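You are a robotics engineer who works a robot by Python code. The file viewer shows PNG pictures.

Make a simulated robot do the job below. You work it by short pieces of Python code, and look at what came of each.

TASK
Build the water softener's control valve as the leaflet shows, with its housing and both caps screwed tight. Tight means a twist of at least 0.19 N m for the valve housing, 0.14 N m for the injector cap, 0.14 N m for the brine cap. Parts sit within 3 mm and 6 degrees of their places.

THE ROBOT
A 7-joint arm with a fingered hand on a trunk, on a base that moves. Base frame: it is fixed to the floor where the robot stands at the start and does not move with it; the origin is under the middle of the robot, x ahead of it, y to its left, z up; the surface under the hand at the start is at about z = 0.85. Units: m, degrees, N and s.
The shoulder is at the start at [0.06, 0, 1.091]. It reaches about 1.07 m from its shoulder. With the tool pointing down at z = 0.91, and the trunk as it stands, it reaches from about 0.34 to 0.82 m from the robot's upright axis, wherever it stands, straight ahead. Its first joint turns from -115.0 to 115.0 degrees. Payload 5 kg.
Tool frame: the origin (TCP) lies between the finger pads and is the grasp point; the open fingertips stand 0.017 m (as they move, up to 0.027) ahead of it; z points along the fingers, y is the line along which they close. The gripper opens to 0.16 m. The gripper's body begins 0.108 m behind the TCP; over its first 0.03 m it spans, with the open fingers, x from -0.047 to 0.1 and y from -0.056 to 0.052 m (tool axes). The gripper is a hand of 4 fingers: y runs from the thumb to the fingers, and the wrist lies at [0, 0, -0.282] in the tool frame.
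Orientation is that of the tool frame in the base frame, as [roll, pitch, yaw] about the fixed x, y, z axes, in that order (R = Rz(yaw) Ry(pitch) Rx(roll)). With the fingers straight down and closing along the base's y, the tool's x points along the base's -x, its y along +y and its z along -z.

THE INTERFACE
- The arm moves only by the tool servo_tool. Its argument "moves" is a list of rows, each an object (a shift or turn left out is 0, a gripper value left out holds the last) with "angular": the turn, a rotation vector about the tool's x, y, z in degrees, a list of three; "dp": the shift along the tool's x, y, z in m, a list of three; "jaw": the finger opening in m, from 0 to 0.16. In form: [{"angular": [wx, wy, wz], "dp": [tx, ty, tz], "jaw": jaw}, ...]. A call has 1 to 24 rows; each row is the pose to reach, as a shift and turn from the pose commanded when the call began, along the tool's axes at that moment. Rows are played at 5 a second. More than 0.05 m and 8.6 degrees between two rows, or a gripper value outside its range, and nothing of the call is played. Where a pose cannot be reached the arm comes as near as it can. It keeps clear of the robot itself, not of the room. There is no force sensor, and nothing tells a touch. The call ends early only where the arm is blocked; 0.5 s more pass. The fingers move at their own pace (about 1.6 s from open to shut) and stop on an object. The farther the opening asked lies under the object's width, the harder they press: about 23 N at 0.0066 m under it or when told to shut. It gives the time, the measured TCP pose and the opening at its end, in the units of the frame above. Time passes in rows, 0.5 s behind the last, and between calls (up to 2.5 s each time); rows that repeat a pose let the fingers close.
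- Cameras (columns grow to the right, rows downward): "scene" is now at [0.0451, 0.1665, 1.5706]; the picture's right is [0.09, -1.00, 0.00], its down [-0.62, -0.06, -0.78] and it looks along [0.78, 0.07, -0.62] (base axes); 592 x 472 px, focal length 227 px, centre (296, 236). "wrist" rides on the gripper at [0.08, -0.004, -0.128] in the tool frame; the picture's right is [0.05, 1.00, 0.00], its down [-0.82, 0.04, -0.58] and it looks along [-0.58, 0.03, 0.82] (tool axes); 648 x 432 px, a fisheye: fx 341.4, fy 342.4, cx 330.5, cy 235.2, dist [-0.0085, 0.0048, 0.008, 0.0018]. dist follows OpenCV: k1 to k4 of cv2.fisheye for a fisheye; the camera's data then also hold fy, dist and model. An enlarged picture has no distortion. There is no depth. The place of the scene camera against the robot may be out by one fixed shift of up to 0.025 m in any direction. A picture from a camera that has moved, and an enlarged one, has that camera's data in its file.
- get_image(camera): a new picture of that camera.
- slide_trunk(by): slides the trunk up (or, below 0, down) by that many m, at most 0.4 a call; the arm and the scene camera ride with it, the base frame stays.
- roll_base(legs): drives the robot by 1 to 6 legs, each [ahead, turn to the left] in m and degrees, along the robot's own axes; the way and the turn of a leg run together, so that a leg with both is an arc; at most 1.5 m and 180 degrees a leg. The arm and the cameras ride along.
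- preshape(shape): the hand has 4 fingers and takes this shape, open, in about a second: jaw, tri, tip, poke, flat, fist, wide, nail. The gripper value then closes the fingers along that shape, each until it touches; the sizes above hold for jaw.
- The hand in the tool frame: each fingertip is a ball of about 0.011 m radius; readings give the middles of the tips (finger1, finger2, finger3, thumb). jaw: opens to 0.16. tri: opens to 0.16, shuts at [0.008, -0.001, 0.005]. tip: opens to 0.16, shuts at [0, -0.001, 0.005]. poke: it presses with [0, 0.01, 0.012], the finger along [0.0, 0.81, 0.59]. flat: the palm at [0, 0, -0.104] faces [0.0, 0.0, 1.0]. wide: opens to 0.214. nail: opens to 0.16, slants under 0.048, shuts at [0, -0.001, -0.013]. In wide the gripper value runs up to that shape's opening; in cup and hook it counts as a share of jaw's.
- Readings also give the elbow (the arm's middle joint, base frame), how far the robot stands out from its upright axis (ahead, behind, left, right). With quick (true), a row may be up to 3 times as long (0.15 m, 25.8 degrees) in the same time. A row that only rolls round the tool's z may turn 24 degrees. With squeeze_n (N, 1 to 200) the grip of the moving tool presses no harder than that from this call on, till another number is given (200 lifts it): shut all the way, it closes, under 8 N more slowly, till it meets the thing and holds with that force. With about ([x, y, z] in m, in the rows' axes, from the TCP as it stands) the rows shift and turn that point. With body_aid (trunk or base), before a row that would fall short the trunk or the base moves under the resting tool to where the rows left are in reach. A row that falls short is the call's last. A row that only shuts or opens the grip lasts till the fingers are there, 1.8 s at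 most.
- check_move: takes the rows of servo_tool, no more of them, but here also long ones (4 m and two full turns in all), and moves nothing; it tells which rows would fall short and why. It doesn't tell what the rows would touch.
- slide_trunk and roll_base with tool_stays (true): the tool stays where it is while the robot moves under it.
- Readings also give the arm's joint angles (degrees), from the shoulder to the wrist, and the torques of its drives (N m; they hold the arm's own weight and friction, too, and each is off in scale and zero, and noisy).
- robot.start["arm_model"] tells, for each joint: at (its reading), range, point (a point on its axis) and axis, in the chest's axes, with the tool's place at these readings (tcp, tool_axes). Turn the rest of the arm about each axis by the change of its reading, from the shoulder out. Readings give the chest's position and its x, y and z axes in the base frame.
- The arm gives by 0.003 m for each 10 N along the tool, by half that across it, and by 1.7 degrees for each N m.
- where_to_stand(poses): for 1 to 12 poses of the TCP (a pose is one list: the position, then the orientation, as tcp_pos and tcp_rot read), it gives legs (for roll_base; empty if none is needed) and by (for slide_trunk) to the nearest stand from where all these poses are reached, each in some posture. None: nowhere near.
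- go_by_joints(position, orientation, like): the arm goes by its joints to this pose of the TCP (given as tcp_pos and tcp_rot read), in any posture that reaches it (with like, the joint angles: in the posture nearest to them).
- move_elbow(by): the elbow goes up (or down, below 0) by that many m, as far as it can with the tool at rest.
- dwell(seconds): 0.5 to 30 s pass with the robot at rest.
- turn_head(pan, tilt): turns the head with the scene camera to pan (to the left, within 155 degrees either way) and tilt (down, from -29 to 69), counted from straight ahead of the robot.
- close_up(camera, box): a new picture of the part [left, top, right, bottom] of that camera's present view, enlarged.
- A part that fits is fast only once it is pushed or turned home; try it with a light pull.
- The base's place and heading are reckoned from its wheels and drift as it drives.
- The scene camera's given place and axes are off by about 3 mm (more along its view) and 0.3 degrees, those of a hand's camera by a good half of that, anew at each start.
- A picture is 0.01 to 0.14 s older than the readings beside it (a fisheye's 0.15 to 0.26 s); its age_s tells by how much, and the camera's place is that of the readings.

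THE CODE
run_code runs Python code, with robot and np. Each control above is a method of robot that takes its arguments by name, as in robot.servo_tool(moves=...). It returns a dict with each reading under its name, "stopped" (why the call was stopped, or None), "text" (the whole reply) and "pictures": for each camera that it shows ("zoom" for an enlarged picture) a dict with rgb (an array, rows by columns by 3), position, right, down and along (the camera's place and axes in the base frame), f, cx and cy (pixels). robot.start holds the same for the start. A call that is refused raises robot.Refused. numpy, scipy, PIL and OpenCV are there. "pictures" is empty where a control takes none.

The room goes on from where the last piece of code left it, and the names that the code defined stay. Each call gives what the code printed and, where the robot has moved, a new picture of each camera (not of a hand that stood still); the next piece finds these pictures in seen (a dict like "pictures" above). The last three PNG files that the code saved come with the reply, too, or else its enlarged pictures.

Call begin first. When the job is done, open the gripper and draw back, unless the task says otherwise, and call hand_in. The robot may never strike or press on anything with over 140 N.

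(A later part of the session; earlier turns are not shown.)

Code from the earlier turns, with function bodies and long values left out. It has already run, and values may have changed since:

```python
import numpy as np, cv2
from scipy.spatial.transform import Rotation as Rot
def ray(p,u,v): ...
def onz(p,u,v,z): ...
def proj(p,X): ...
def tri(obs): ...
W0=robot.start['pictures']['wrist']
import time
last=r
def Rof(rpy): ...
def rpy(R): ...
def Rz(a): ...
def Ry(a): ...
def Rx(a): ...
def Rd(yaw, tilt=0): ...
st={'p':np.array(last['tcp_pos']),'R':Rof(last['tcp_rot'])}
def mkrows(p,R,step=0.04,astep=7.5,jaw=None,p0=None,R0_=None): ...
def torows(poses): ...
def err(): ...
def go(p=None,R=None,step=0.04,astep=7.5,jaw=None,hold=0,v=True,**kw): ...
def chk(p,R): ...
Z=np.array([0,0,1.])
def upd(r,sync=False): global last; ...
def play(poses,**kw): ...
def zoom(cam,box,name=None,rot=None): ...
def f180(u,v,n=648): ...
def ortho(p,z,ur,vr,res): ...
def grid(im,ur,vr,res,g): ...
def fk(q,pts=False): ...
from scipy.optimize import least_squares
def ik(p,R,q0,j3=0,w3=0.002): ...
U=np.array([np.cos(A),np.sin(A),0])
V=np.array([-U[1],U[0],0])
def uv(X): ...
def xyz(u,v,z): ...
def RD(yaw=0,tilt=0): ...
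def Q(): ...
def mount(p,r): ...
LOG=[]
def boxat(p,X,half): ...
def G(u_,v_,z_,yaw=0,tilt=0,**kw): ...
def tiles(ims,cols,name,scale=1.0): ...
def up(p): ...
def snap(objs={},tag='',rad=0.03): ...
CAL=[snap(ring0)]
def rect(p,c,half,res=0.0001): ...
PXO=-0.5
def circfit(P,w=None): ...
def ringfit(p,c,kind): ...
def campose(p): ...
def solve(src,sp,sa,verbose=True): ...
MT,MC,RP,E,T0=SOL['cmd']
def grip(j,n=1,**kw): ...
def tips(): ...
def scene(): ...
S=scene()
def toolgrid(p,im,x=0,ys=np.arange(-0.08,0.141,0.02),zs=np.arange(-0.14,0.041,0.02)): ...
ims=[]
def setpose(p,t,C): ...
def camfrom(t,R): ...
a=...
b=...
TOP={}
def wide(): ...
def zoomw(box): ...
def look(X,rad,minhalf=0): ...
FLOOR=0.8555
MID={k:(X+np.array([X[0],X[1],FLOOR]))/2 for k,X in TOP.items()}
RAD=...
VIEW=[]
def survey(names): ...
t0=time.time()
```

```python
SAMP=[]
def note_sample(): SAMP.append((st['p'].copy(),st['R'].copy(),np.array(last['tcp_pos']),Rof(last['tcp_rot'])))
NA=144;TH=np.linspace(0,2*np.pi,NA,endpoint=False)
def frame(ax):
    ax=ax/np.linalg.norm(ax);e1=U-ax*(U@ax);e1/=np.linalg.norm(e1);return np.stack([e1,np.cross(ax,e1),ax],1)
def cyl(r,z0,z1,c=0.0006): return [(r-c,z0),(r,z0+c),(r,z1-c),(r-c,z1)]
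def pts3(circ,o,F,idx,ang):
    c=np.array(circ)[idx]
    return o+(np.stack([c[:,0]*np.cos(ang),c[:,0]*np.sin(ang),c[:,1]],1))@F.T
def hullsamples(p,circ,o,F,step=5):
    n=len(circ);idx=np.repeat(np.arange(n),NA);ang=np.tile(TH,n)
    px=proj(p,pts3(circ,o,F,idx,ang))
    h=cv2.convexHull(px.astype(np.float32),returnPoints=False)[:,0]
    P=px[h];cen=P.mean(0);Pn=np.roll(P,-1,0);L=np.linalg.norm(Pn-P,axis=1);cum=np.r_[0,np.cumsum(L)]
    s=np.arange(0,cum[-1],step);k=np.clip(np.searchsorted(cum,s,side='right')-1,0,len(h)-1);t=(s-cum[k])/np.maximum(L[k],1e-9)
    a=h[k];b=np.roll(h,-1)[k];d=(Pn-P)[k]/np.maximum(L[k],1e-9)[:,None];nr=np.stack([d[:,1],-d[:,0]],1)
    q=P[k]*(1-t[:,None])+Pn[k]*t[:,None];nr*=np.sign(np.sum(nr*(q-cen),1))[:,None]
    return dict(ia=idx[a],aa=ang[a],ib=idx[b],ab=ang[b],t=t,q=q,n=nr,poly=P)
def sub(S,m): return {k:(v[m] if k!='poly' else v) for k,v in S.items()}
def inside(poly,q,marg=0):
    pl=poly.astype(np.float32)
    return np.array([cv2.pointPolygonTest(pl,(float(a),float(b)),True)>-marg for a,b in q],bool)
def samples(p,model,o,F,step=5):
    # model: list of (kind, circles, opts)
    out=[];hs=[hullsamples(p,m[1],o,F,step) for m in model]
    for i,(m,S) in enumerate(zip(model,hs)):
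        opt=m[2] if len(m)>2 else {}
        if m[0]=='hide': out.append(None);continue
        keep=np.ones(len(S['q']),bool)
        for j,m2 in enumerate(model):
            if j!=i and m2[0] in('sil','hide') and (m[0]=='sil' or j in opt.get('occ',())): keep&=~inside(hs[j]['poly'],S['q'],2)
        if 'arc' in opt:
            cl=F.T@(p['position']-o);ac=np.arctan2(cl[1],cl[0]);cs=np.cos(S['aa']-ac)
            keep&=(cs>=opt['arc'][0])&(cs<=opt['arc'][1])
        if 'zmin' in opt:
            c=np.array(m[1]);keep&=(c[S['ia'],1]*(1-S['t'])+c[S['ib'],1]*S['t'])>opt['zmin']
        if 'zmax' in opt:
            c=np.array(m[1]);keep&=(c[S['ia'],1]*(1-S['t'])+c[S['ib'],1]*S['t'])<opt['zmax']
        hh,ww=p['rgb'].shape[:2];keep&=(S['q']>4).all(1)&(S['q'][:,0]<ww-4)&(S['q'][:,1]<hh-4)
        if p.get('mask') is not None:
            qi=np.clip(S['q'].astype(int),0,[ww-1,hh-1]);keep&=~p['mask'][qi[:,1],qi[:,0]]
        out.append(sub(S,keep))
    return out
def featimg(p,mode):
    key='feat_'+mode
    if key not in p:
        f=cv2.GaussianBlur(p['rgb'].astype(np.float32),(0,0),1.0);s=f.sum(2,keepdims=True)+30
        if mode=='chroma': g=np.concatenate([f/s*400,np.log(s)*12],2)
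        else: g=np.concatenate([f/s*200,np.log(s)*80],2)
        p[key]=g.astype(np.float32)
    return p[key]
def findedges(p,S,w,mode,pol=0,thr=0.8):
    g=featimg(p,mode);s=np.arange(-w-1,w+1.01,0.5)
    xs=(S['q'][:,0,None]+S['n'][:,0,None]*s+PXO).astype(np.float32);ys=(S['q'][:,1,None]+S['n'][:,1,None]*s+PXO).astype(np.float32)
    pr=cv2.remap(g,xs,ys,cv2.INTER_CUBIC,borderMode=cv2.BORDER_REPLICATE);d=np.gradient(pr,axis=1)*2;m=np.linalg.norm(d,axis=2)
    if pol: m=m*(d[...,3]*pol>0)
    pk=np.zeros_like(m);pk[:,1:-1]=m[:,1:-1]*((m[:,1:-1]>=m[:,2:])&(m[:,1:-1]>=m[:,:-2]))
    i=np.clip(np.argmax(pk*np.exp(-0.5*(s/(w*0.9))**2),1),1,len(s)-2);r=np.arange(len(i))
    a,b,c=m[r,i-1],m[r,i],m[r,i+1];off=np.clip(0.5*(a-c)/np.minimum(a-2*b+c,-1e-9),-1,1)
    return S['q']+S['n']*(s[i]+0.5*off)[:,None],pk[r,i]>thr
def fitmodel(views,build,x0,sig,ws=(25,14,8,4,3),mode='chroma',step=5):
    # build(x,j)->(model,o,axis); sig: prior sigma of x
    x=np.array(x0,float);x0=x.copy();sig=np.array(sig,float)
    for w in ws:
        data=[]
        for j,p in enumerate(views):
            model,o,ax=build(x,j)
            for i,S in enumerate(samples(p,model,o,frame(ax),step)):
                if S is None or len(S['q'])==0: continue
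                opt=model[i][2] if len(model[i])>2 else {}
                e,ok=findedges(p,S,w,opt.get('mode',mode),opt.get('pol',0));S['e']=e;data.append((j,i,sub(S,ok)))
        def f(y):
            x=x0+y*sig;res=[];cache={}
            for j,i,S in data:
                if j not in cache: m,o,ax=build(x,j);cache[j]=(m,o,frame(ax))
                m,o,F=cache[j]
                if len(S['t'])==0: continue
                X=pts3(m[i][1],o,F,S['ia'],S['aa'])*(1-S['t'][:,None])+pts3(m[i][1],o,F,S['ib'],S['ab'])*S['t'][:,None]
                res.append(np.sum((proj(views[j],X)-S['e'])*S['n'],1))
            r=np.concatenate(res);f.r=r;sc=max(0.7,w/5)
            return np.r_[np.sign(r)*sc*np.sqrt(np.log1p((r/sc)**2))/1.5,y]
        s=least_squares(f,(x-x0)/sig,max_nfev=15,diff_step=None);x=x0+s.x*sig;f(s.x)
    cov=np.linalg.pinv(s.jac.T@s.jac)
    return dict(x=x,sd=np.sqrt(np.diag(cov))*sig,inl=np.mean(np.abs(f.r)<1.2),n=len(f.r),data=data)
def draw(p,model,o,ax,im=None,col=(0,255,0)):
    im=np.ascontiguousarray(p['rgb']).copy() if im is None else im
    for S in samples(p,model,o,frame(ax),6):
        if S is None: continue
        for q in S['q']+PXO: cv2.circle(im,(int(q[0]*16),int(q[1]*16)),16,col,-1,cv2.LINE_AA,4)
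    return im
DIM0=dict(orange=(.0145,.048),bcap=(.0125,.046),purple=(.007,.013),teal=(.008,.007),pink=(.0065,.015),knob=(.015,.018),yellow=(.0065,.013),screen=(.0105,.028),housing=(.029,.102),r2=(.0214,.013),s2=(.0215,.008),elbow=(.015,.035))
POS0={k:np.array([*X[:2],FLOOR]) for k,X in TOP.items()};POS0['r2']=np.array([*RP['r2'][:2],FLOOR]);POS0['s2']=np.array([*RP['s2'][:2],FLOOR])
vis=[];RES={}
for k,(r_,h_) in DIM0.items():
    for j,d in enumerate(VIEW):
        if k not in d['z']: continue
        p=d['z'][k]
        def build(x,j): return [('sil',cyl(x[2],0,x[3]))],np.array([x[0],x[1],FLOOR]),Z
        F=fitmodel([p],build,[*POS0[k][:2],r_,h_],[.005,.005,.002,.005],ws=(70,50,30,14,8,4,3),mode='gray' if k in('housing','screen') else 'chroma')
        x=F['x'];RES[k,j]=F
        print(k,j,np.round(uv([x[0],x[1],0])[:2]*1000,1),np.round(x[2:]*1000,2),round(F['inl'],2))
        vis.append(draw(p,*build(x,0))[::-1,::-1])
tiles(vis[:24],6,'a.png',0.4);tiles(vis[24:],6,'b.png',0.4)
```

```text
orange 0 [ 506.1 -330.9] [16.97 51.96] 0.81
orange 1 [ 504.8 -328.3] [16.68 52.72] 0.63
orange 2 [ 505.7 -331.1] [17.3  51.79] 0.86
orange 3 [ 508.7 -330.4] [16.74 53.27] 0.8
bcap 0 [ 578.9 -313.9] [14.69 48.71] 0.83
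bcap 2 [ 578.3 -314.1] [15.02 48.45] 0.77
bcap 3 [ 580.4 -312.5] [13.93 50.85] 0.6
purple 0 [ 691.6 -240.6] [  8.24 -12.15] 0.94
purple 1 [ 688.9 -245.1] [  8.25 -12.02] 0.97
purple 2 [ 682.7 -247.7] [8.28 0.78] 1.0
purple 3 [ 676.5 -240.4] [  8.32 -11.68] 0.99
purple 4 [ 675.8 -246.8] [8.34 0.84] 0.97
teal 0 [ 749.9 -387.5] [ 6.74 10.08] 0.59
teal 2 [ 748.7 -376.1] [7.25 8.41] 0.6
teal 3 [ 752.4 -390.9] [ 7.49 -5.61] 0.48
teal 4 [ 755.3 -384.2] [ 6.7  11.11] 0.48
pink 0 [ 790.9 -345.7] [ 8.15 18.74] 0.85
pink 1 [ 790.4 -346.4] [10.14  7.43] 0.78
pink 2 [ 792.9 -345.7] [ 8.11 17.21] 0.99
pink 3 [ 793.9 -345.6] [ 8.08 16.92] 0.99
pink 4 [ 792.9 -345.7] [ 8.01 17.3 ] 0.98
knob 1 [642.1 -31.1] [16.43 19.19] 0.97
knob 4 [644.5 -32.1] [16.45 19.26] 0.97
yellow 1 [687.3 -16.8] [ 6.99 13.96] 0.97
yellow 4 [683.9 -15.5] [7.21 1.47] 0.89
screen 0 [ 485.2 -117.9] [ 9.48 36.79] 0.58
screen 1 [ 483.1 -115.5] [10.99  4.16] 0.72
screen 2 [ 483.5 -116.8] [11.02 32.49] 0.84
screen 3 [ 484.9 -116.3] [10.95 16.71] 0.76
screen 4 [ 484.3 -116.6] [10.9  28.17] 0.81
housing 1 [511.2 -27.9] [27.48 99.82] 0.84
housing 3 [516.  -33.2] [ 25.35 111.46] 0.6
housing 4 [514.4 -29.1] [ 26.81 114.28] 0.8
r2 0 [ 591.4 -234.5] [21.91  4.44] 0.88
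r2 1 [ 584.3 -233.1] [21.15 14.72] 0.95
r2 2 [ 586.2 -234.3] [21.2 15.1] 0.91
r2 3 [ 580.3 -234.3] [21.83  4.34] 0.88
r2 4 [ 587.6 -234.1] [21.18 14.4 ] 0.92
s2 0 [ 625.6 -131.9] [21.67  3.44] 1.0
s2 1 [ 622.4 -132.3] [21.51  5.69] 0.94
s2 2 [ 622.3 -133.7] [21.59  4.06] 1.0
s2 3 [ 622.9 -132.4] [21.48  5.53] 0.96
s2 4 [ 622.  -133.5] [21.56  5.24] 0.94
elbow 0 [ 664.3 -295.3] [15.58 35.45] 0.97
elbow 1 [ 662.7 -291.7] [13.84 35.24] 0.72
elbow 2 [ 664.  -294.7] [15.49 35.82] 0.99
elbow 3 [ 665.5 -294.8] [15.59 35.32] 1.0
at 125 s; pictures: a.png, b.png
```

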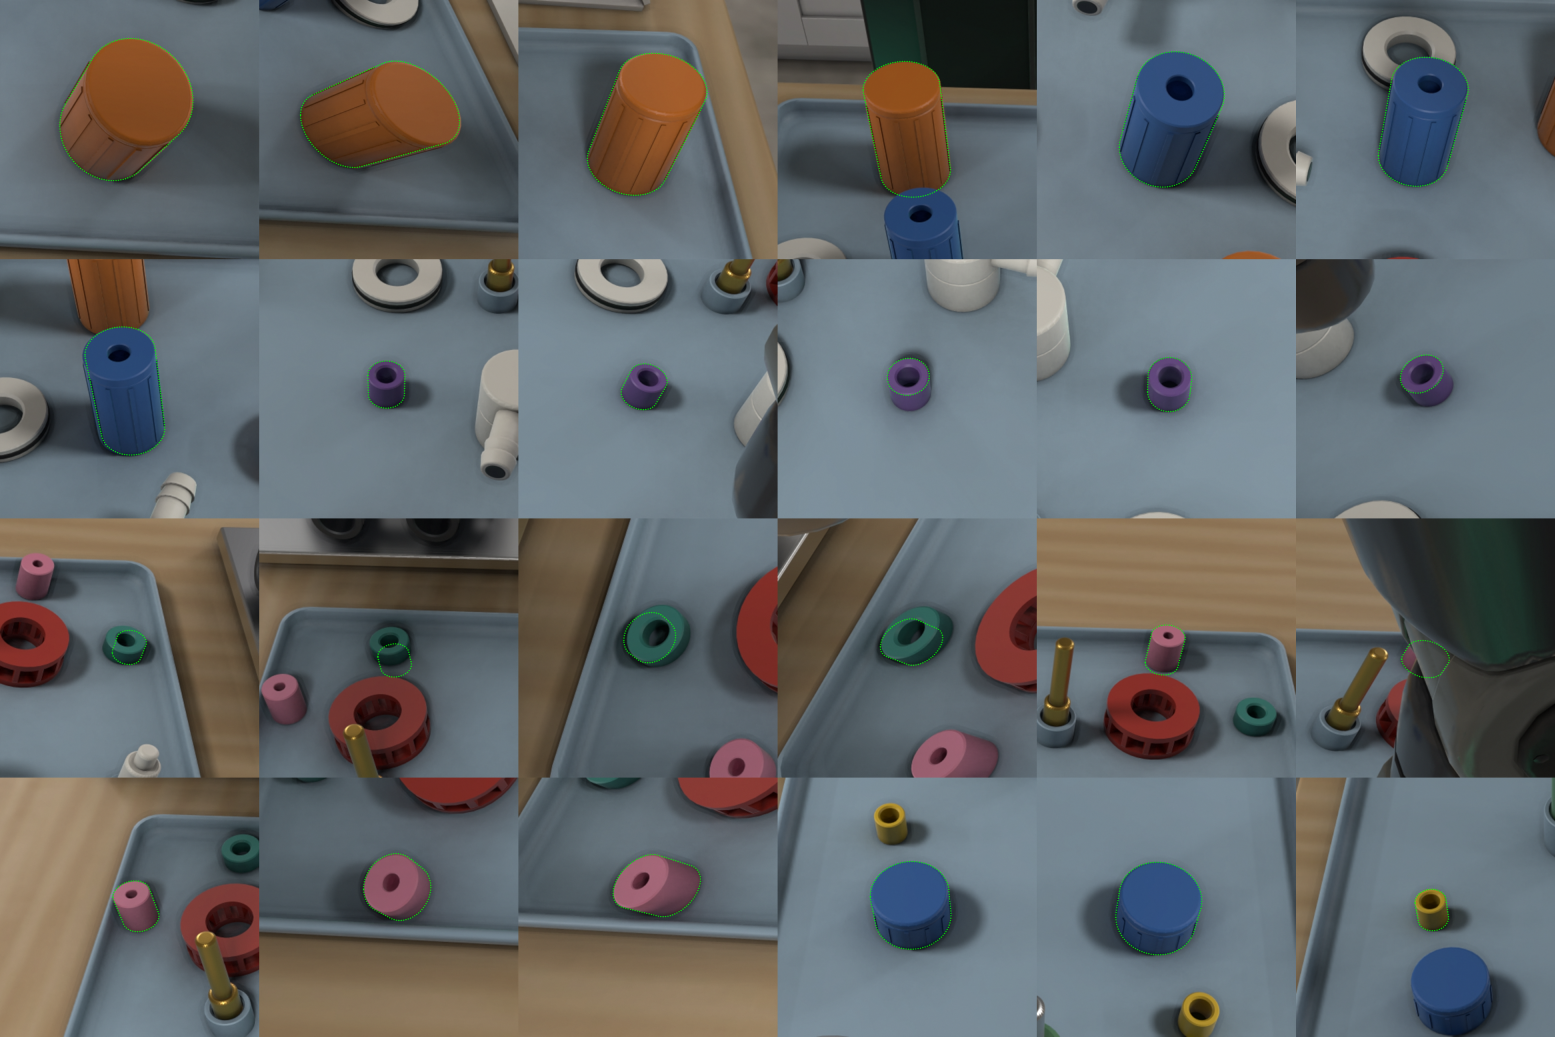

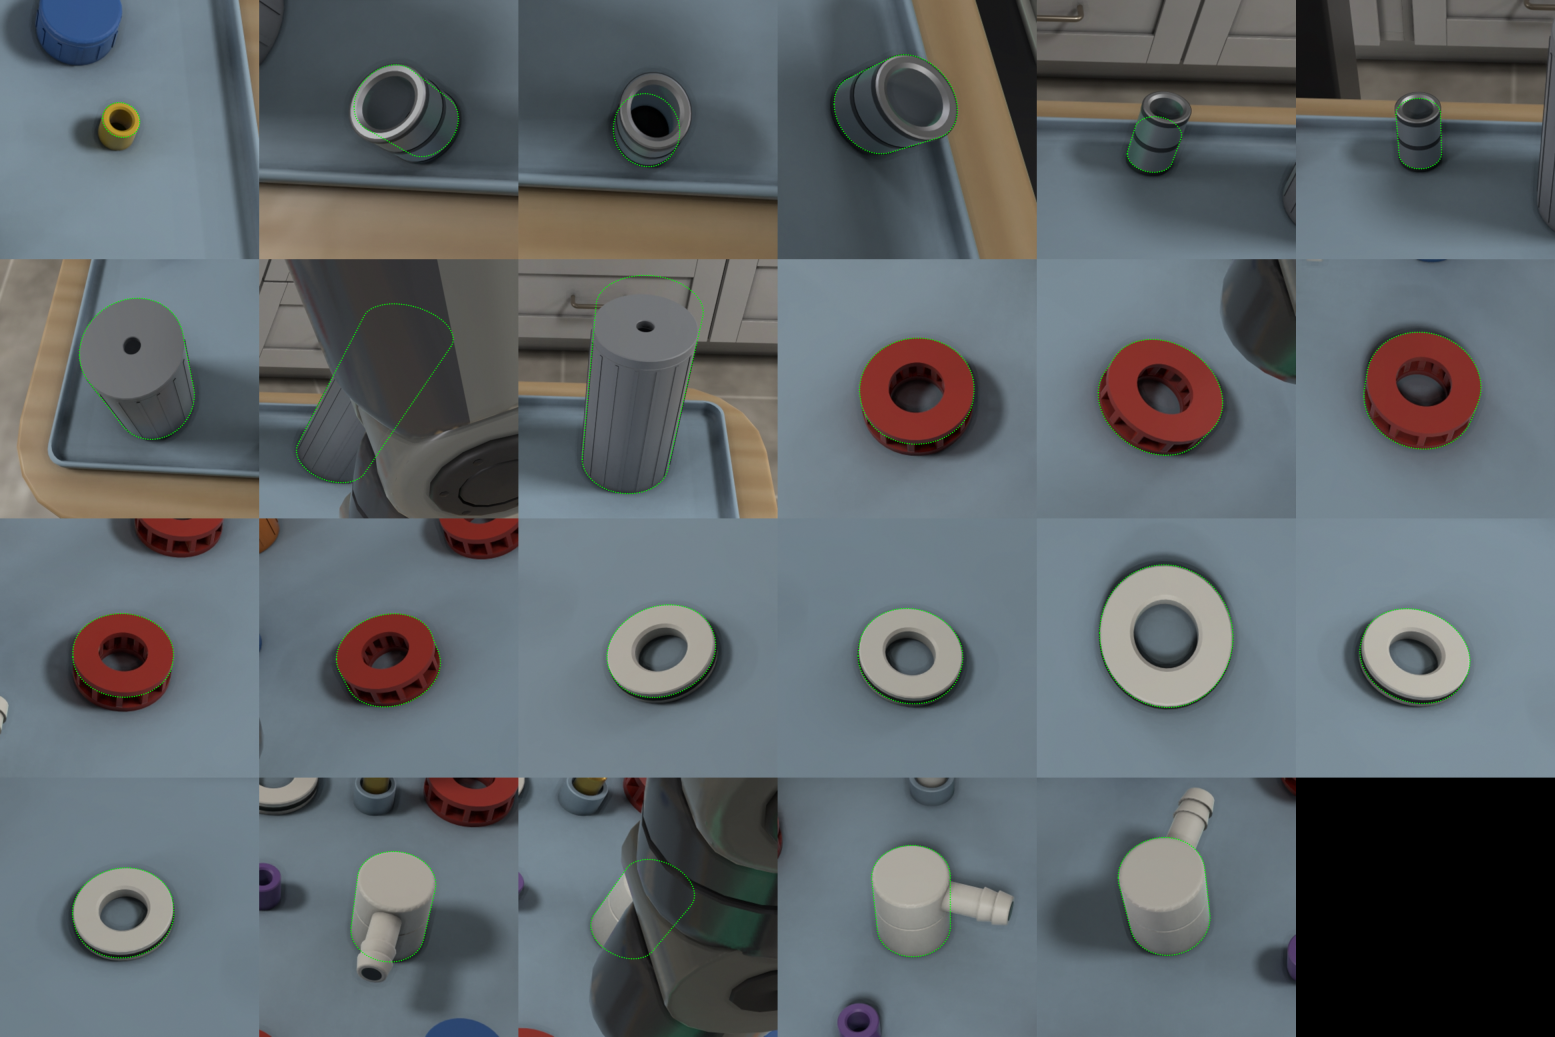

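```python
FLOOR=0.8535
INIT=dict(orange=(506.5,-330.8,17,53),bcap=(579,-313.8,14.8,49.5),purple=(683.5,-240.8,8,12.5),teal=(752,-383,9,7),pink=(792.5,-345.7,8,17),knob=(643.3,-31.6,16.5,19.5),yellow=(688.5,-17,7,14),screen=(484,-116.8,11,32),housing=(513,-28.5,27.5,102),r2=(586,-234,21.4,14.5),elbow=(664.7,-295,15.5,35.5))
skip={('pink',1),('housing',3),('elbow',1)}
vis=[]
for k,(u_,v_,r_,h_) in INIT.items():
    for j,d in enumerate(VIEW):
        if k not in d['z'] or (k,j) in skip: continue
        p=d['z'][k]
        def build(x,j): return [('sil',cyl(x[2],0,x[3],0.0001 if k in('r2','housing') else 0.0006))],xyz(x[0],x[1],FLOOR),Z
        md='gray' if k in('housing','screen') else 'chroma'
        F=fitmodel([p],build,np.array([u_,v_,r_,h_])/1000,[.005,.005,.00002,.00002],ws=(40,30,20),mode=md)
        F=fitmodel([p],build,F['x'],[.002,.002,.001,.001],ws=(14,8,4,3),mode=md)
        x=F['x'];RES[k,j]=F
        print(k,j,np.round(x*1000,2),round(F['inl'],2))
        vis.append(draw(p,*build(x,0))[::-1,::-1])
tiles([up(d['z'][k]) for k in ('piston','stem','throat') for d in (VIEW[0],VIEW[2],VIEW[3])],3,'b.png',0.7)
tiles(vis[7:31],6,'a.png',0.4)
```

```text
orange 0 [ 506.63 -331.35   17.07   52.32] 0.82
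orange 1 [ 505.   -330.4    17.31   51.83] 0.86
orange 2 [ 504.93 -332.7    17.41   52.1 ] 0.85
orange 3 [ 506.67 -330.87   16.85   53.57] 0.81
bcap 0 [ 579.88 -314.23   14.78   49.02] 0.83
bcap 2 [ 577.99 -315.65   15.1    48.77] 0.76
bcap 3 [ 578.53 -313.74   14.79   49.8 ] 0.8
purple 0 [ 682.71 -241.      7.97   14.08] 0.94
purple 1 [ 680.69 -240.19    8.     14.  ] 0.97
purple 2 [ 681.19 -241.5     8.01   14.2 ] 0.97
purple 3 [ 681.63 -240.55    8.05   13.7 ] 0.98
purple 4 [ 680.86 -241.53    8.06   13.77] 1.0
teal 0 [ 754.37 -386.64    9.35    8.07] 0.97
teal 2 [ 749.24 -378.41    7.68    7.48] 0.62
teal 3 [ 752.85 -386.      9.38    7.92] 1.0
teal 4 [ 751.98 -386.7     9.34    8.09] 0.99
pink 0 [ 795.35 -346.8     8.24   16.94] 1.0
pink 2 [ 793.8  -347.4     8.15   17.32] 0.99
pink 3 [ 793.58 -346.19    8.12   17.01] 0.99
pink 4 [ 792.65 -347.24    8.06   17.38] 0.97
knob 1 [643.39 -30.83  16.51  19.33] 0.96
knob 4 [643.42 -31.87  16.54  19.37] 0.97
yellow 1 [688.84 -16.42   7.04  13.98] 0.95
yellow 4 [688.67 -17.48   7.08  14.07] 0.99
screen 0 [ 485.49 -115.51   10.99   32.31] 0.74
screen 1 [ 483.85 -115.92   11.07   31.94] 0.94
screen 2 [ 482.56 -117.19   11.08   32.66] 0.84
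screen 3 [ 482.66 -115.41   11.08   31.92] 0.77
screen 4 [ 482.34 -116.78   10.96   30.95] 0.76
housing 1 [511.29 -27.86  27.5  101.09] 0.85
housing 4 [512.12 -28.75  27.   102.63] 0.84
r2 0 [ 587.38 -234.93   21.34   13.75] 0.93
r2 1 [ 585.47 -234.18   21.29   13.88] 0.93
r2 2 [ 585.83 -235.61   21.35   14.23] 0.92
r2 3 [ 586.49 -234.6    21.27   13.82] 0.92
r2 4 [ 585.84 -235.22   21.28   13.6 ] 0.94
elbow 0 [ 665.73 -295.54   15.67   35.64] 0.97
elbow 2 [ 664.17 -296.11   15.59   36.  ] 0.98
elbow 3 [ 664.45 -295.05   15.68   35.52] 1.0
at 125 s; pictures: b.png, a.png
```

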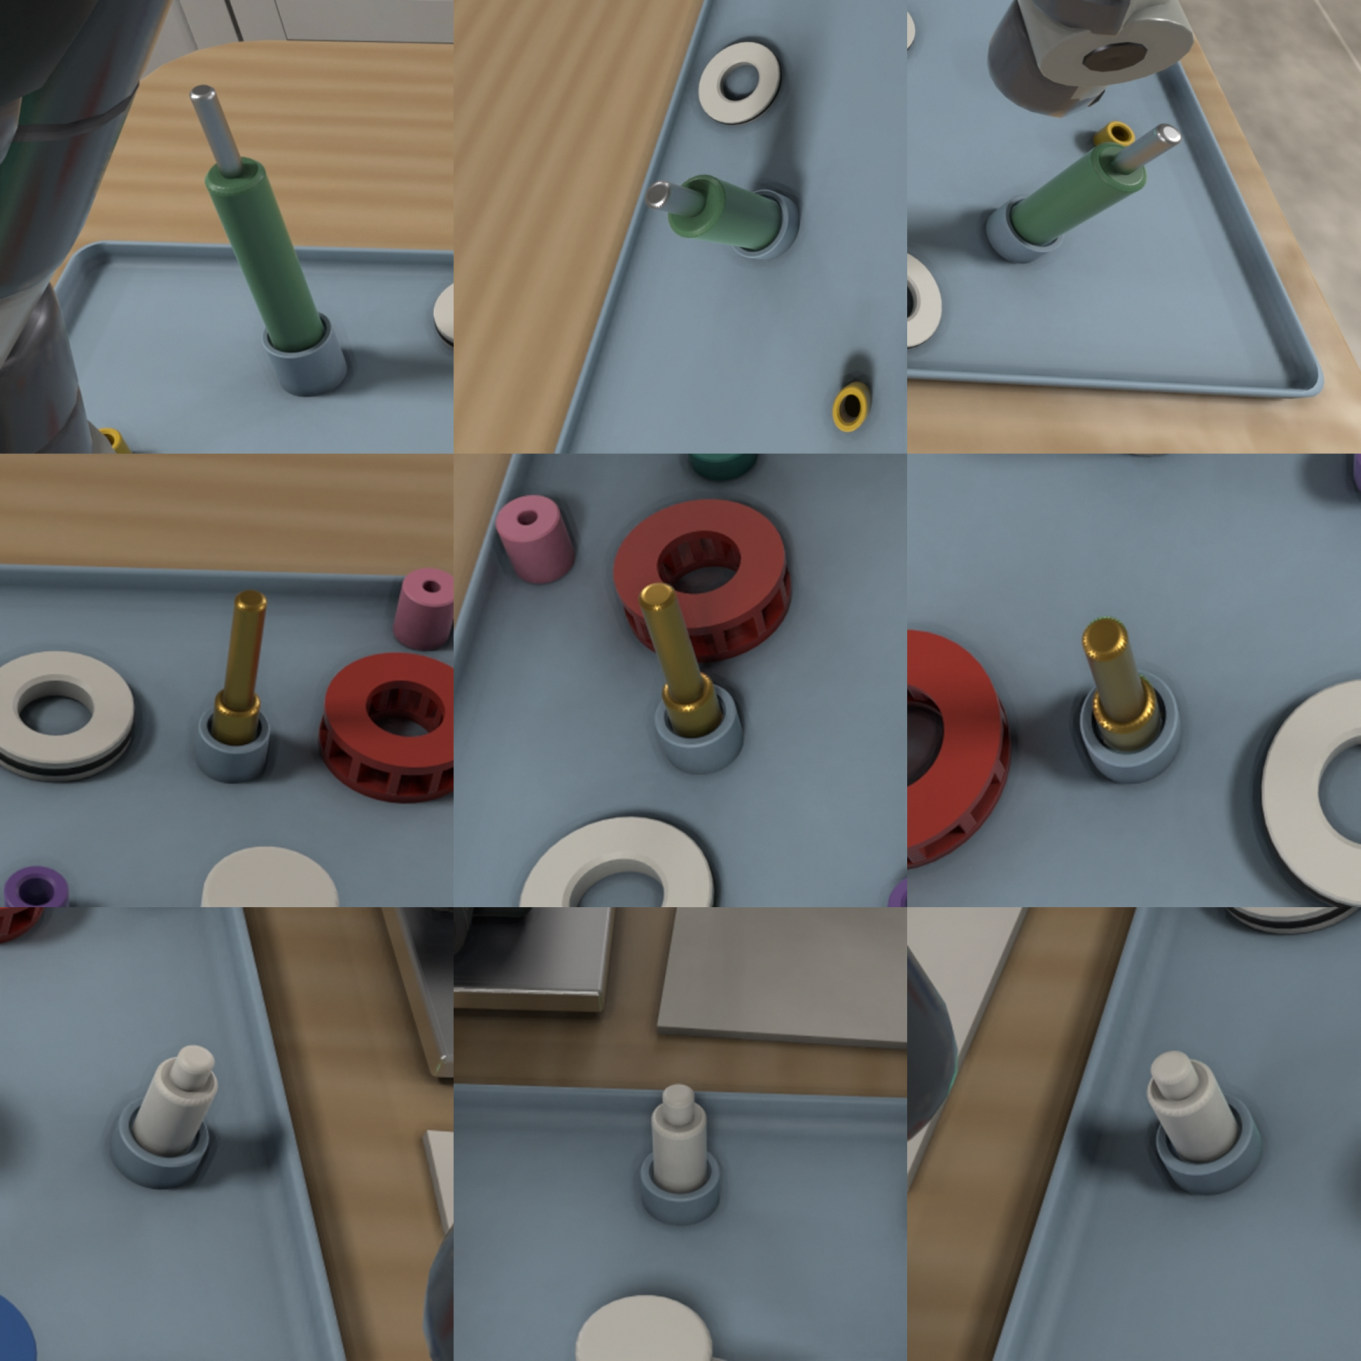

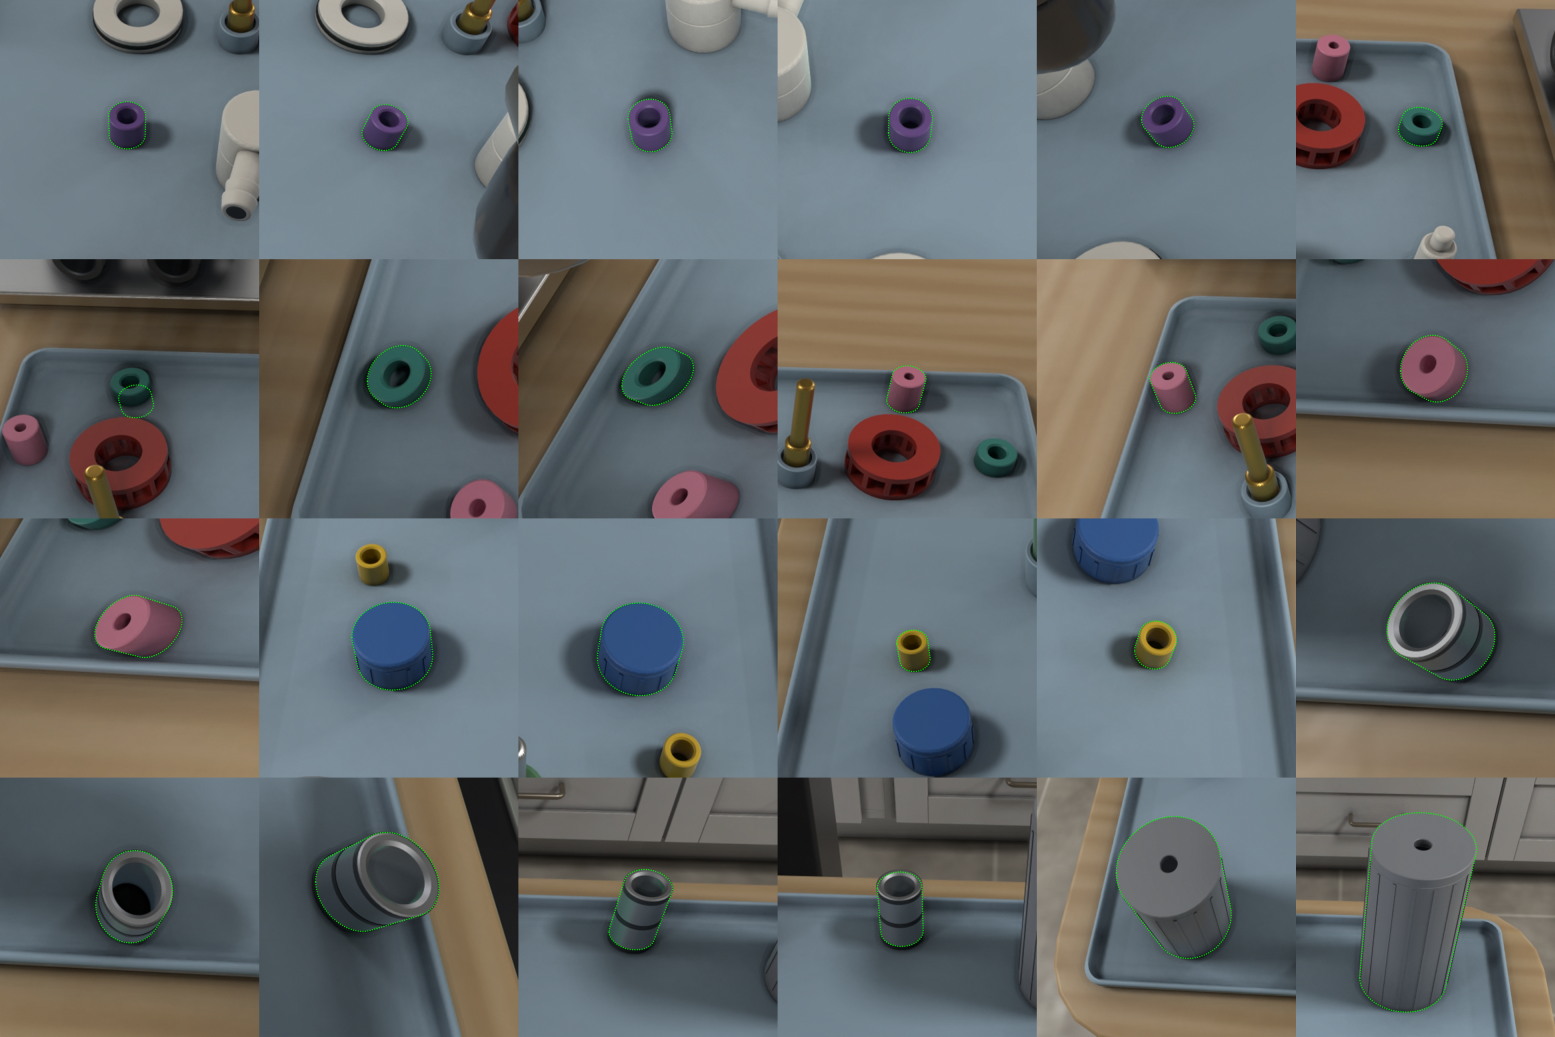

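```python
def pinmodel(r1,h1,r2,h2,zmin=0.0):
    return [('sil',cyl(r1,0,h1,0.001),{'zmin':zmin}),('sil',cyl(r2,h1,h2,0.0008))]
def tl(k,i,x,y): # click in tile picture (0.7 scale, upright)
    return (VIEW[(0,2,3)[i]]['z'][k],648-(x/0.7-648*i),648-(y/0.7-648*('piston','stem','throat').index(k)))
for k,cl in dict(piston=[(204,92),(658,195),(1168,134)],stem=[(251,599),(658,594),(1105,635)],throat=[(196,1058),(678,1094),(1172,1066)]).items():
    X,e=tri([tl(k,i,*c) for i,c in enumerate(cl)]);print(k,uv(X),X[2]-FLOOR,e);TOP[k]=X
vis=[]
for k,(r1,h1,r2,zm) in dict(piston=(9.5,97,4,30),stem=(5.5,25,3.5,16),throat=(7,28,4,14)).items():
    vs=[VIEW[j]['z'][k] for j in (0,2,3)]
    def build(x,j): return pinmodel(*x[2:6],zm/1000),xyz(x[0]+x[6+2*j],x[1]+x[7+2*j],FLOOR),Z
    x0=np.r_[uv(TOP[k])[:2],r1/1000,h1/1000,r2/1000,TOP[k][2]-FLOOR,np.zeros(6)]
    F=fitmodel(vs,build,x0,[.002,.002,.001,.003,.001,.001]+[.0007]*6,ws=(20,14,8,4,3),mode='chroma',step=3)
    print(k,np.round(F['x']*1000,2),F['inl'])
    for j in range(3): vis.append(draw(vs[j],*build(F['x'],j))[::-1,::-1])
tiles(vis,3,'a.png',0.6)
```

```text
piston [ 0.7409 -0.0796  0.9784] 0.12490224578192977 [0.001, 0.0009, 0.0]
stem [ 0.741  -0.2904  0.9107] 0.05720345105826086 [0.0003, 0.0005, 0.0005]
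throat [ 0.6614 -0.3741  0.8924] 0.038851897113297396 [0.0002, 0.0006, 0.0007]
piston [740.79 -79.33   9.75  95.09   3.8  125.75   0.48  -0.36  -0.58   0.14   0.09   0.24] 0.8723809523809524
stem [ 741.38 -290.52    5.98   23.16    3.78   57.29    0.13   -0.19   -0.59   -0.26    0.51    0.43] 0.8037135278514589
throat [ 661.57 -374.54    7.09   31.23    4.09   39.      0.16   -0.06   -0.49   -0.56    0.35    0.57] 0.9963369963369964
at 125 s; pictures: a.png
```

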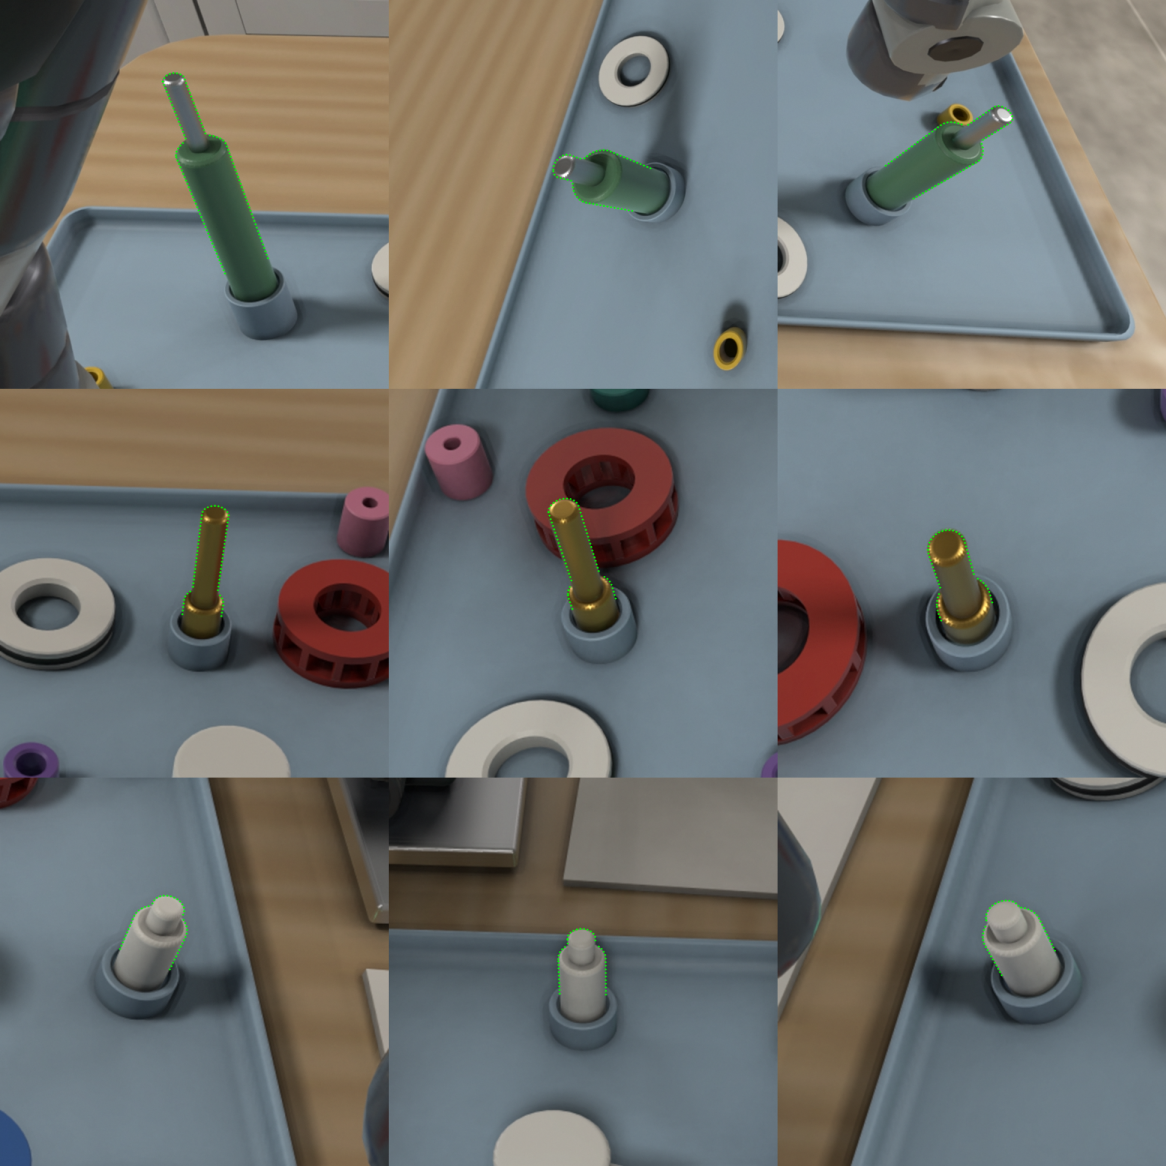

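```python
note_sample()
G(0.74,-0.15,1.2,-135,hold=1);note_sample()
G(0.76,-0.42,1.22,-135,hold=2);note_sample();L1=wide()
G(0.76,-0.62,1.22,-180,hold=2);note_sample();L2=wide();Q()
tiles([L1['rgb'],L2['rgb']],1,'a.png',1.5)
```

```text
tcp [0.6857 0.3192 1.2005] err mm [0.5 2.  0.5] deg [ 0.1  0.2 -0.1] gap 0.1483
tcp [0.8619 0.1129 1.2202] err mm [0.7 1.5 0.2] deg [0.1 0.2 0. ] gap 0.1483
tcp [ 0.9808 -0.0466  1.2193] err mm [ 1.2  3.1 -0.7] deg [-0.3  0.4  0.2] gap 0.1483
q [13.8, 40.5, -18.4, 50.9, -24.0, 110.2, 26.3] elbow [ 0.4114 -0.4414  1.4593]
at 131 s; pictures: scene, wrist, a.png
```

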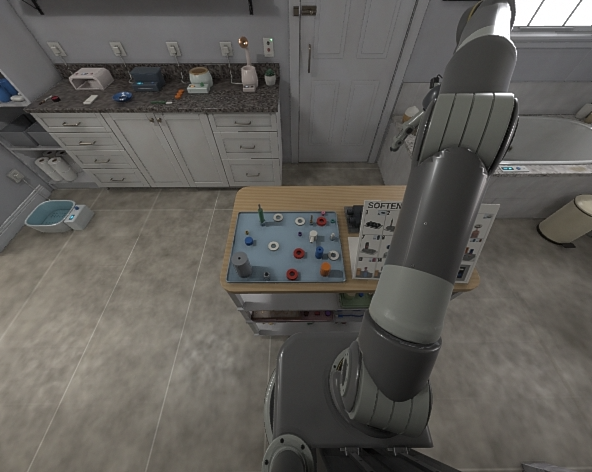

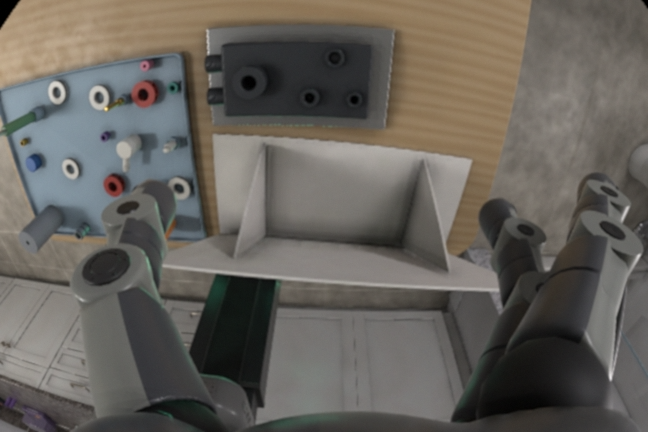

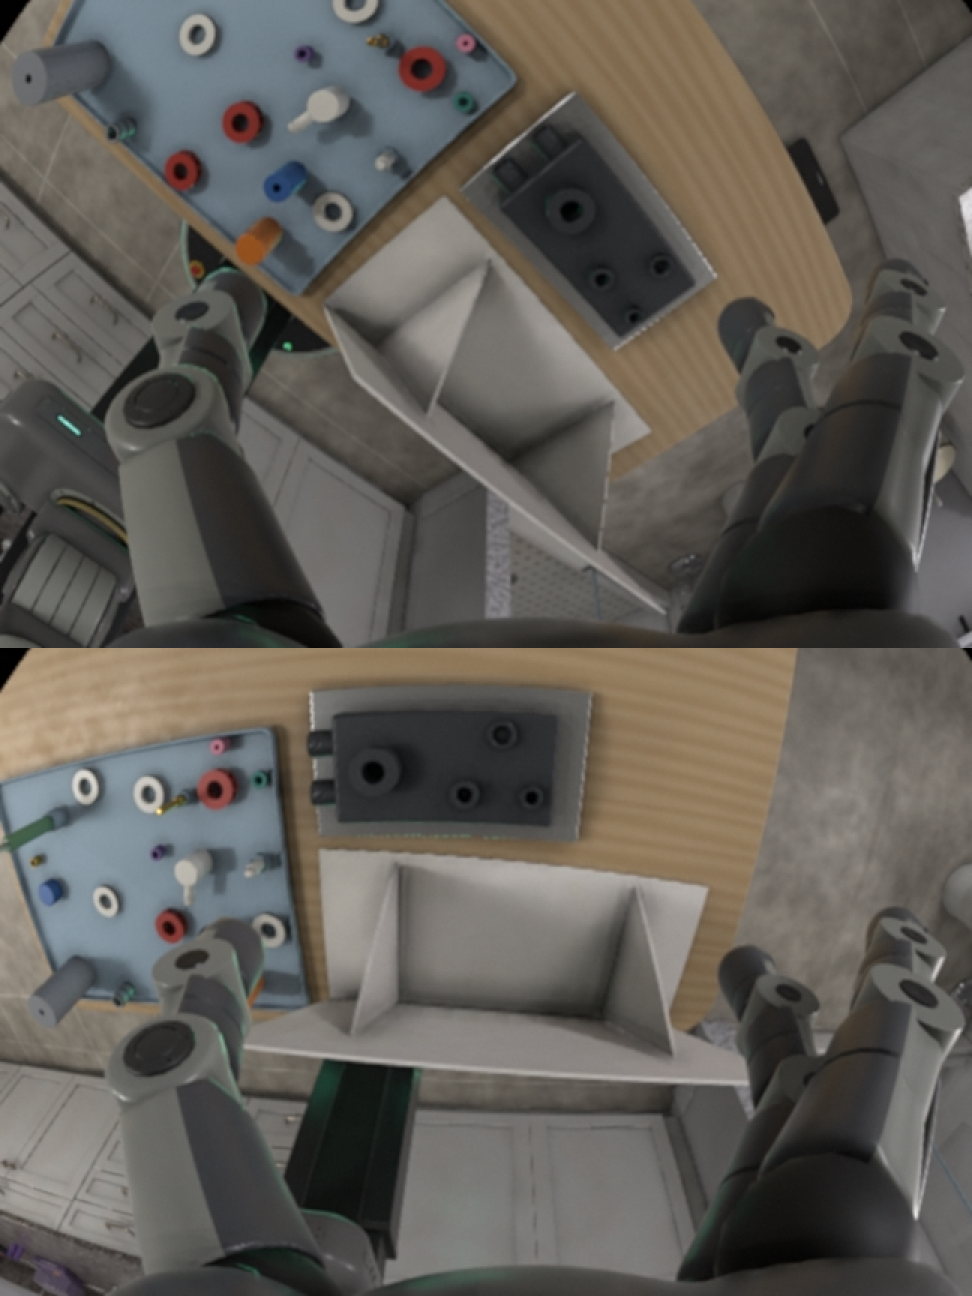

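```python
def c1(x,y): return (L1,x/1.5,y/1.5)
def c2(x,y): return (L2,x/1.5,(y-648)/1.5)
B0=setpose(LOG[0]['w'],*camfrom(*LOG[0]['cmd']))
for n,o in dict(gusL_top=[c1(429,414),c2(352,1033)],gusR_top=[c1(599,547),c2(673,1054)],gusL_bot=[c1(488,261),c2(398,864)],gusR_bot=[c1(613,401),c2(636,888)],plateL=[c1(443,196),c2(320,850)],plateR=[c1(651,431),c2(708,886)],
   TL=[c1(357,381),(B0,122,193)],TL2=[c1(357,381),(CAL[0]['wr'],17,307)],main=[c1(570,210),c2(373,771)],inj=[c1(601,278),c2(465,794)],brine=[c1(633,316),c2(532,797)],drain=[c1(661,265),c2(502,734)]).items():
    X,e=tri(o);print(n,uv(X),e)
for z_ in (1.09,1.1,1.11): print(z_,uv(onz(*c1(357,381),z_)),uv(onz(*c1(666,613),z_)),uv(onz(*c2(500,1073),z_)))
print(uv(onz(*c1(326,304),0.852)))
```

```text
gusL_top [ 0.6009 -0.5204  1.059 ] [0.0003, 0.0003]
gusR_top [ 0.5892 -0.7705  1.0565] [0.0, 0.0]
gusL_bot [ 0.6567 -0.5253  0.8545] [0.0021, 0.0021]
gusR_bot [ 0.6445 -0.7762  0.856 ] [0.0018, 0.0018]
plateL [ 0.6723 -0.4414  0.8533] [0.0021, 0.0021]
plateR [ 0.6549 -0.8588  0.857 ] [0.0026, 0.0026]
TL [ 0.8269 -0.3541  1.3721] [0.0035, 0.0035]
TL2 [ 0.63   -0.4408  1.1158] [0.0018, 0.0018]
main [ 0.7652 -0.5165  0.9155] [0.002, 0.002]
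inj [ 0.7435 -0.5952  0.9063] [0.0017, 0.0017]
brine [ 0.7434 -0.6534  0.9059] [0.0019, 0.0019]
drain [ 0.7984 -0.6244  0.9049] [0.0014, 0.0014]
1.09 [ 0.6079 -0.4513  1.09  ] [ 0.5864 -0.9186  1.09  ] [ 0.5965 -0.6316  1.09  ]
1.1 [ 0.6158 -0.4478  1.1   ] [ 0.5952 -0.8972  1.1   ] [ 0.6059 -0.631   1.1   ]
1.11 [ 0.6238 -0.4443  1.11  ] [ 0.6039 -0.8758  1.11  ] [ 0.6153 -0.6304  1.11  ]
[ 0.4802 -0.4371  0.852 ]
at 131 s; pictures: none, as the robot has not moved
```

```python
def seg(a,b,ra,rb,n=6): return [np.r_[np.array(a)*(1-t)+np.array(b)*t,ra*(1-t)+rb*t] for t in np.linspace(0,1,n)]
def handspheres(shape,gap):
    g=gap*1000;S=[];lab=[]
    def add(L,name): S.extend(L);lab.extend([name]*len(L))
    def fing(x):
        if shape=='nail' and g<70: tip=(x,g/2+10,-12);dip=(x,g/2+10+27,-17);pip=(x,np.interp(g,[14,47],[68,74]),-53)
        else:
            tip=(x,g/2+10,6);dip=(x,np.interp(g,[12,55,160],[34,58,92]),np.interp(g,[12,55,160],[-8,-10,-20]));pip=(x,np.interp(g,[12,55,160],[53,69,84]),np.interp(g,[12,55,160],[-47,-52,-58]))
        return seg(tip,dip,11.5,13,4)+seg(dip,pip,13,13)+seg(pip,(x,40,-105),13,14)
    def splay(x): return seg((x,125,-13),(x,40,-105),13,14,12)
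    add(fing(0),'f2')
    add(fing(30) if shape in('jaw','tri') else splay(30),'f1');add(fing(-30) if shape=='jaw' else splay(-30),'f3')
    if shape=='nail' and g<70: tip=(0,-g/2-12,-14);ip=(0,-g/2-12-24,-17);mp=(0,np.interp(g,[14,47],[-69,-78]),-55)
    else: tip=(0,-g/2-12,4);ip=(0,np.interp(g,[12,55,160],[-32,-52,-92]),np.interp(g,[12,55,160],[-13,-14,-19]));mp=(0,np.interp(g,[12,55,160],[-58,-72,-90]),np.interp(g,[12,55,160],[-48,-53,-62]))
    add(seg(tip,ip,11.5,14,4)+seg(ip,mp,14,16)+seg(mp,(0,-36,-106),16,15),'th')
    add([np.array([x,y,-135,31]) for x in(-20,0,20) for y in(-26,0,26)],'palm')
    add(seg((50,-4,-150),(85,-4,-130),17,18,4),'cam');add(seg((0,0,-170),(0,0,-300),42,45),'wrist')
    return np.array(S)/1000,np.array(lab)
def d_cyl(P,c,r,z0,z1):
    dr=np.hypot(*(P[:,:2]-np.array(c)).T)-r;dz=np.maximum(z0-P[:,2],P[:,2]-z1)
    return np.where((dr>0)&(dz>0),np.hypot(dr,dz),np.maximum(dr,dz))
def d_box(P,lo,hi):
    d=np.maximum(np.array(lo)-P,P-np.array(hi));return np.linalg.norm(np.maximum(d,0),axis=1)+np.minimum(d.max(1),0)
from scipy.spatial import cKDTree
pl_=[]
BLl,BRl,TLl,TRl=map(np.array,([.48,-.435,.852],[.46,-.865,.852],[.631,-.438,1.117],[.611,-.868,1.117]))
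for a_ in np.linspace(0,1,110):
    for b_ in np.linspace(0,1,80): pl_.append((BLl*(1-a_)+BRl*a_)*(1-b_)+(TLl*(1-a_)+TRl*a_)*b_)
for t_,b0 in (([.601,-.521,1.06],[.658,-.524,.854]),([.59,-.771,1.06],[.646,-.775,.854])):
    for a_ in np.linspace(0,1,50):
        for b_ in np.linspace(0,1,30): pl_.append((np.array(t_)*(1-a_)+np.array(b0)*a_)*(1-b_)+b_*np.array([.478,b0[1],.854]))
LEAF=cKDTree(np.array(pl_))
PART={ # u,v,r,h
'orange':(.5060,-.3312,.0173,.0524),'bcap':(.5788,-.3145,.015,.049),'purple':(.6814,-.2410,.008,.014),'teal':(.7531,-.3865,.00935,.008),'pink':(.7938,-.3469,.0081,.017),
'knob':(.6434,-.0314,.0165,.0193),'yellow':(.6888,-.017,.007,.014),'screen':(.4834,-.1162,.011,.032),'housing':(.5117,-.0283,.0275,.102),'elbow':(.6648,-.2956,.0156,.0356),
'piston':(.7408,-.0793,.00975,.1257),'stem':(.7414,-.2905,.006,.0573),'throat':(.6616,-.3745,.007,.039)}
for k in RP: PART[k]=(uv(RP[k])[0]-0.0001,uv(RP[k])[1]-0.003,.0214,.014 if k[0]=='r' else .008)
OBST={k:[((u_,v_),r_,FLOOR,FLOOR+h_)] for k,(u_,v_,r_,h_) in PART.items()}
OBST['barb']=[((.6648-d_,-.2956+0.1*d_),.007,FLOOR+.018,FLOOR+.032) for d_ in(.02,.028,.035)]
OBST['cups']=[(PART['piston'][:2],.015,FLOOR,FLOOR+.025),(PART['stem'][:2],.0105,FLOOR,FLOOR+.011),(PART['throat'][:2],.0115,FLOOR,FLOOR+.012)]
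PORT=dict(main=(.7652,-.5165,.9155,.0215),inj=(.7435,-.5952,.9063,.012),brine=(.7434,-.6534,.9059,.010),drain=(.7984,-.6244,.9049,.012))
for k,(u_,v_,z_,r_) in PORT.items(): OBST['port_'+k]=[((u_,v_),r_,.89,z_)]
BOX={'body':([.722,-.68,.85],[.82,-.455,.896]),'rimR':([.455,-.416,.85],[.815,-.408,.862]),'rimL':([.455,.04,.85],[.815,.048,.862]),'rimF':([.807,-.416,.85],[.815,.048,.862]),'rimN':([.455,-.416,.85],[.463,.048,.862])}
B_=np.stack([U,V,Z],1)
def clear(p,R,shape,gap,ignore=(),n=3):
    S,lab=handspheres(shape,gap);P=(p+S[:,:3]@R.T)@B_;out=[]
    def add(name,d):
        d=d-S[:,3];i=np.argmin(d);out.append((round(float(d[i])*1000,1),name,str(lab[i])))
    add('leaf',LEAF.query(P)[0]-0.002)
    for k,L in OBST.items():
        if k not in ignore: add(k,np.min([d_cyl(P,*c) for c in L],0))
    for k,(lo,hi) in BOX.items():
        if k not in ignore: add(k,d_box(P,lo,hi))
    return sorted(out)[:n]
def pathclear(p,R,shape=None,gap=None,ignore=()):
    shape=shape or last['shape'];gap=last['finger_gap'] if gap is None else gap
    return min(clear(a,b,shape,gap,ignore,1)[0] for a,b,_ in mkrows(p,R,0.01,4))
def SG(u_,v_,z_,yaw=0,tilt=0,marg=8,ignore=(),**kw):
    c=pathclear(xyz(u_,v_,z_),RD(yaw,tilt),ignore=ignore)
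    if c[0]<marg: raise RuntimeError('clearance %s'%(c,))
    r=G(u_,v_,z_,yaw,tilt,**kw);note_sample();return r
for pose in [(0.78,-0.60,1.0,-180),(0.78,-0.56,1.0,-135),(0.77,-0.53,1.0,-90),(0.77,-0.56,1.0,-45),(0.8,-0.62,1.0,-235)]:
    print(pose,clear(xyz(*pose[:3]),RD(pose[3]),'tip',0.12))
# tray rim from a survey picture
W=VIEW[4]['w']
for a in [(220,60),(590,106),(245,302),(400,64),(232,180)]: print(uv(onz(W,*a,0.861)))
```

```text
(0.78, -0.6, 1.0, -180) [(69.0, 'port_main', 'th'), (81.6, 'port_brine', 'f2'), (85.0, 'port_drain', 'f2')]
(0.78, -0.56, 1.0, -135) [(70.5, 'port_main', 'th'), (80.4, 'port_drain', 'f2'), (87.0, 'body', 'f2')]
(0.77, -0.53, 1.0, -90) [(61.9, 'leaf', 'th'), (81.7, 'port_main', 'th'), (88.5, 'body', 'f2')]
(0.77, -0.56, 1.0, -45) [(60.1, 'leaf', 'cam'), (73.7, 'port_main', 'f2'), (79.8, 'port_inj', 'th')]
(0.8, -0.62, 1.0, -235) [(76.6, 'port_brine', 'f2'), (86.5, 'body', 'f2'), (88.6, 'leaf', 'f3')]
[0.8065 0.0338 0.861 ]
[ 0.8053 -0.4005  0.861 ]
[0.4661 0.0342 0.861 ]
[ 0.8073 -0.1483  0.861 ]
[0.6678 0.0294 0.861 ]
at 131 s; pictures: none, as the robot has not moved
```

```python
BOX.update({'rimR':([.462,-.405,.85],[.811,-.399,.862]),'rimL':([.462,.032,.85],[.811,.038,.862]),'rimF':([.805,-.405,.85],[.811,.038,.862]),'rimN':([.462,-.405,.85],[.468,.038,.862])})
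BV=[]
def bsurvey():
    d={'cmd':(st['p'].copy(),st['R'].copy()),'w':wide(),'z':{}}
    for k,(u_,v_,z_,r_) in PORT.items():
        X=xyz(u_,v_,z_-0.004);u,v=proj(d['w'],X)[0]
        if 150<u<480 and 20<v<380 or (60<u<590 and 20<v<150): d['z'][k]=look(X,r_*1.6+0.004)
    BV.append(d);print(list(d['z']));Q()
SG(0.79,-0.59,1.02,-180,hold=2);bsurvey()
SG(0.78,-0.56,1.0,-135,hold=2);bsurvey()
SG(0.77,-0.55,1.01,-90,hold=2);bsurvey()
SG(0.77,-0.56,1.01,-45,hold=2);bsurvey()
tiles([up(p) for d in BV for p in d['z'].values()],4,'a.png',0.55)
```

```text
tcp [ 0.9851 -0.0062  1.0189] err mm [-0.9  1.6 -1.1] deg [-0.4  0.3  0.3] gap 0.1483
['main', 'inj', 'brine', 'drain']
q [10.1, 48.2, -16.0, 66.5, -9.9, 79.5, 41.2] elbow [ 0.4491 -0.4324  1.4198]
tcp [0.9596 0.0122 0.9999] err mm [-0.6  1.7 -0.1] deg [-0.3  0.2  0.2] gap 0.1483
['main', 'inj', 'brine', 'drain']
q [13.3, 45.3, -5.9, 73.4, -15.6, 72.7, 4.9] elbow [ 0.4377 -0.437   1.435 ]
tcp [0.9446 0.0138 1.0084] err mm [-1.6  1.2 -1.6] deg [0.2 0.2 0.2] gap 0.1483
['main', 'inj', 'brine', 'drain']
q [20.0, 42.8, 5.4, 76.5, -23.8, 71.8, -34.1] elbow [ 0.4188 -0.4606  1.4474]
tcp [0.9513 0.0066 1.0099] err mm [-0.8  2.1 -0.1] deg [0.1 0.3 0.2] gap 0.1483
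['main', 'inj', 'brine', 'drain']
q [26.0, 44.0, 14.1, 75.4, -31.2, 73.2, -76.1] elbow [ 0.4118 -0.4874  1.4424]
at 137 s; pictures: scene, wrist, a.png
```

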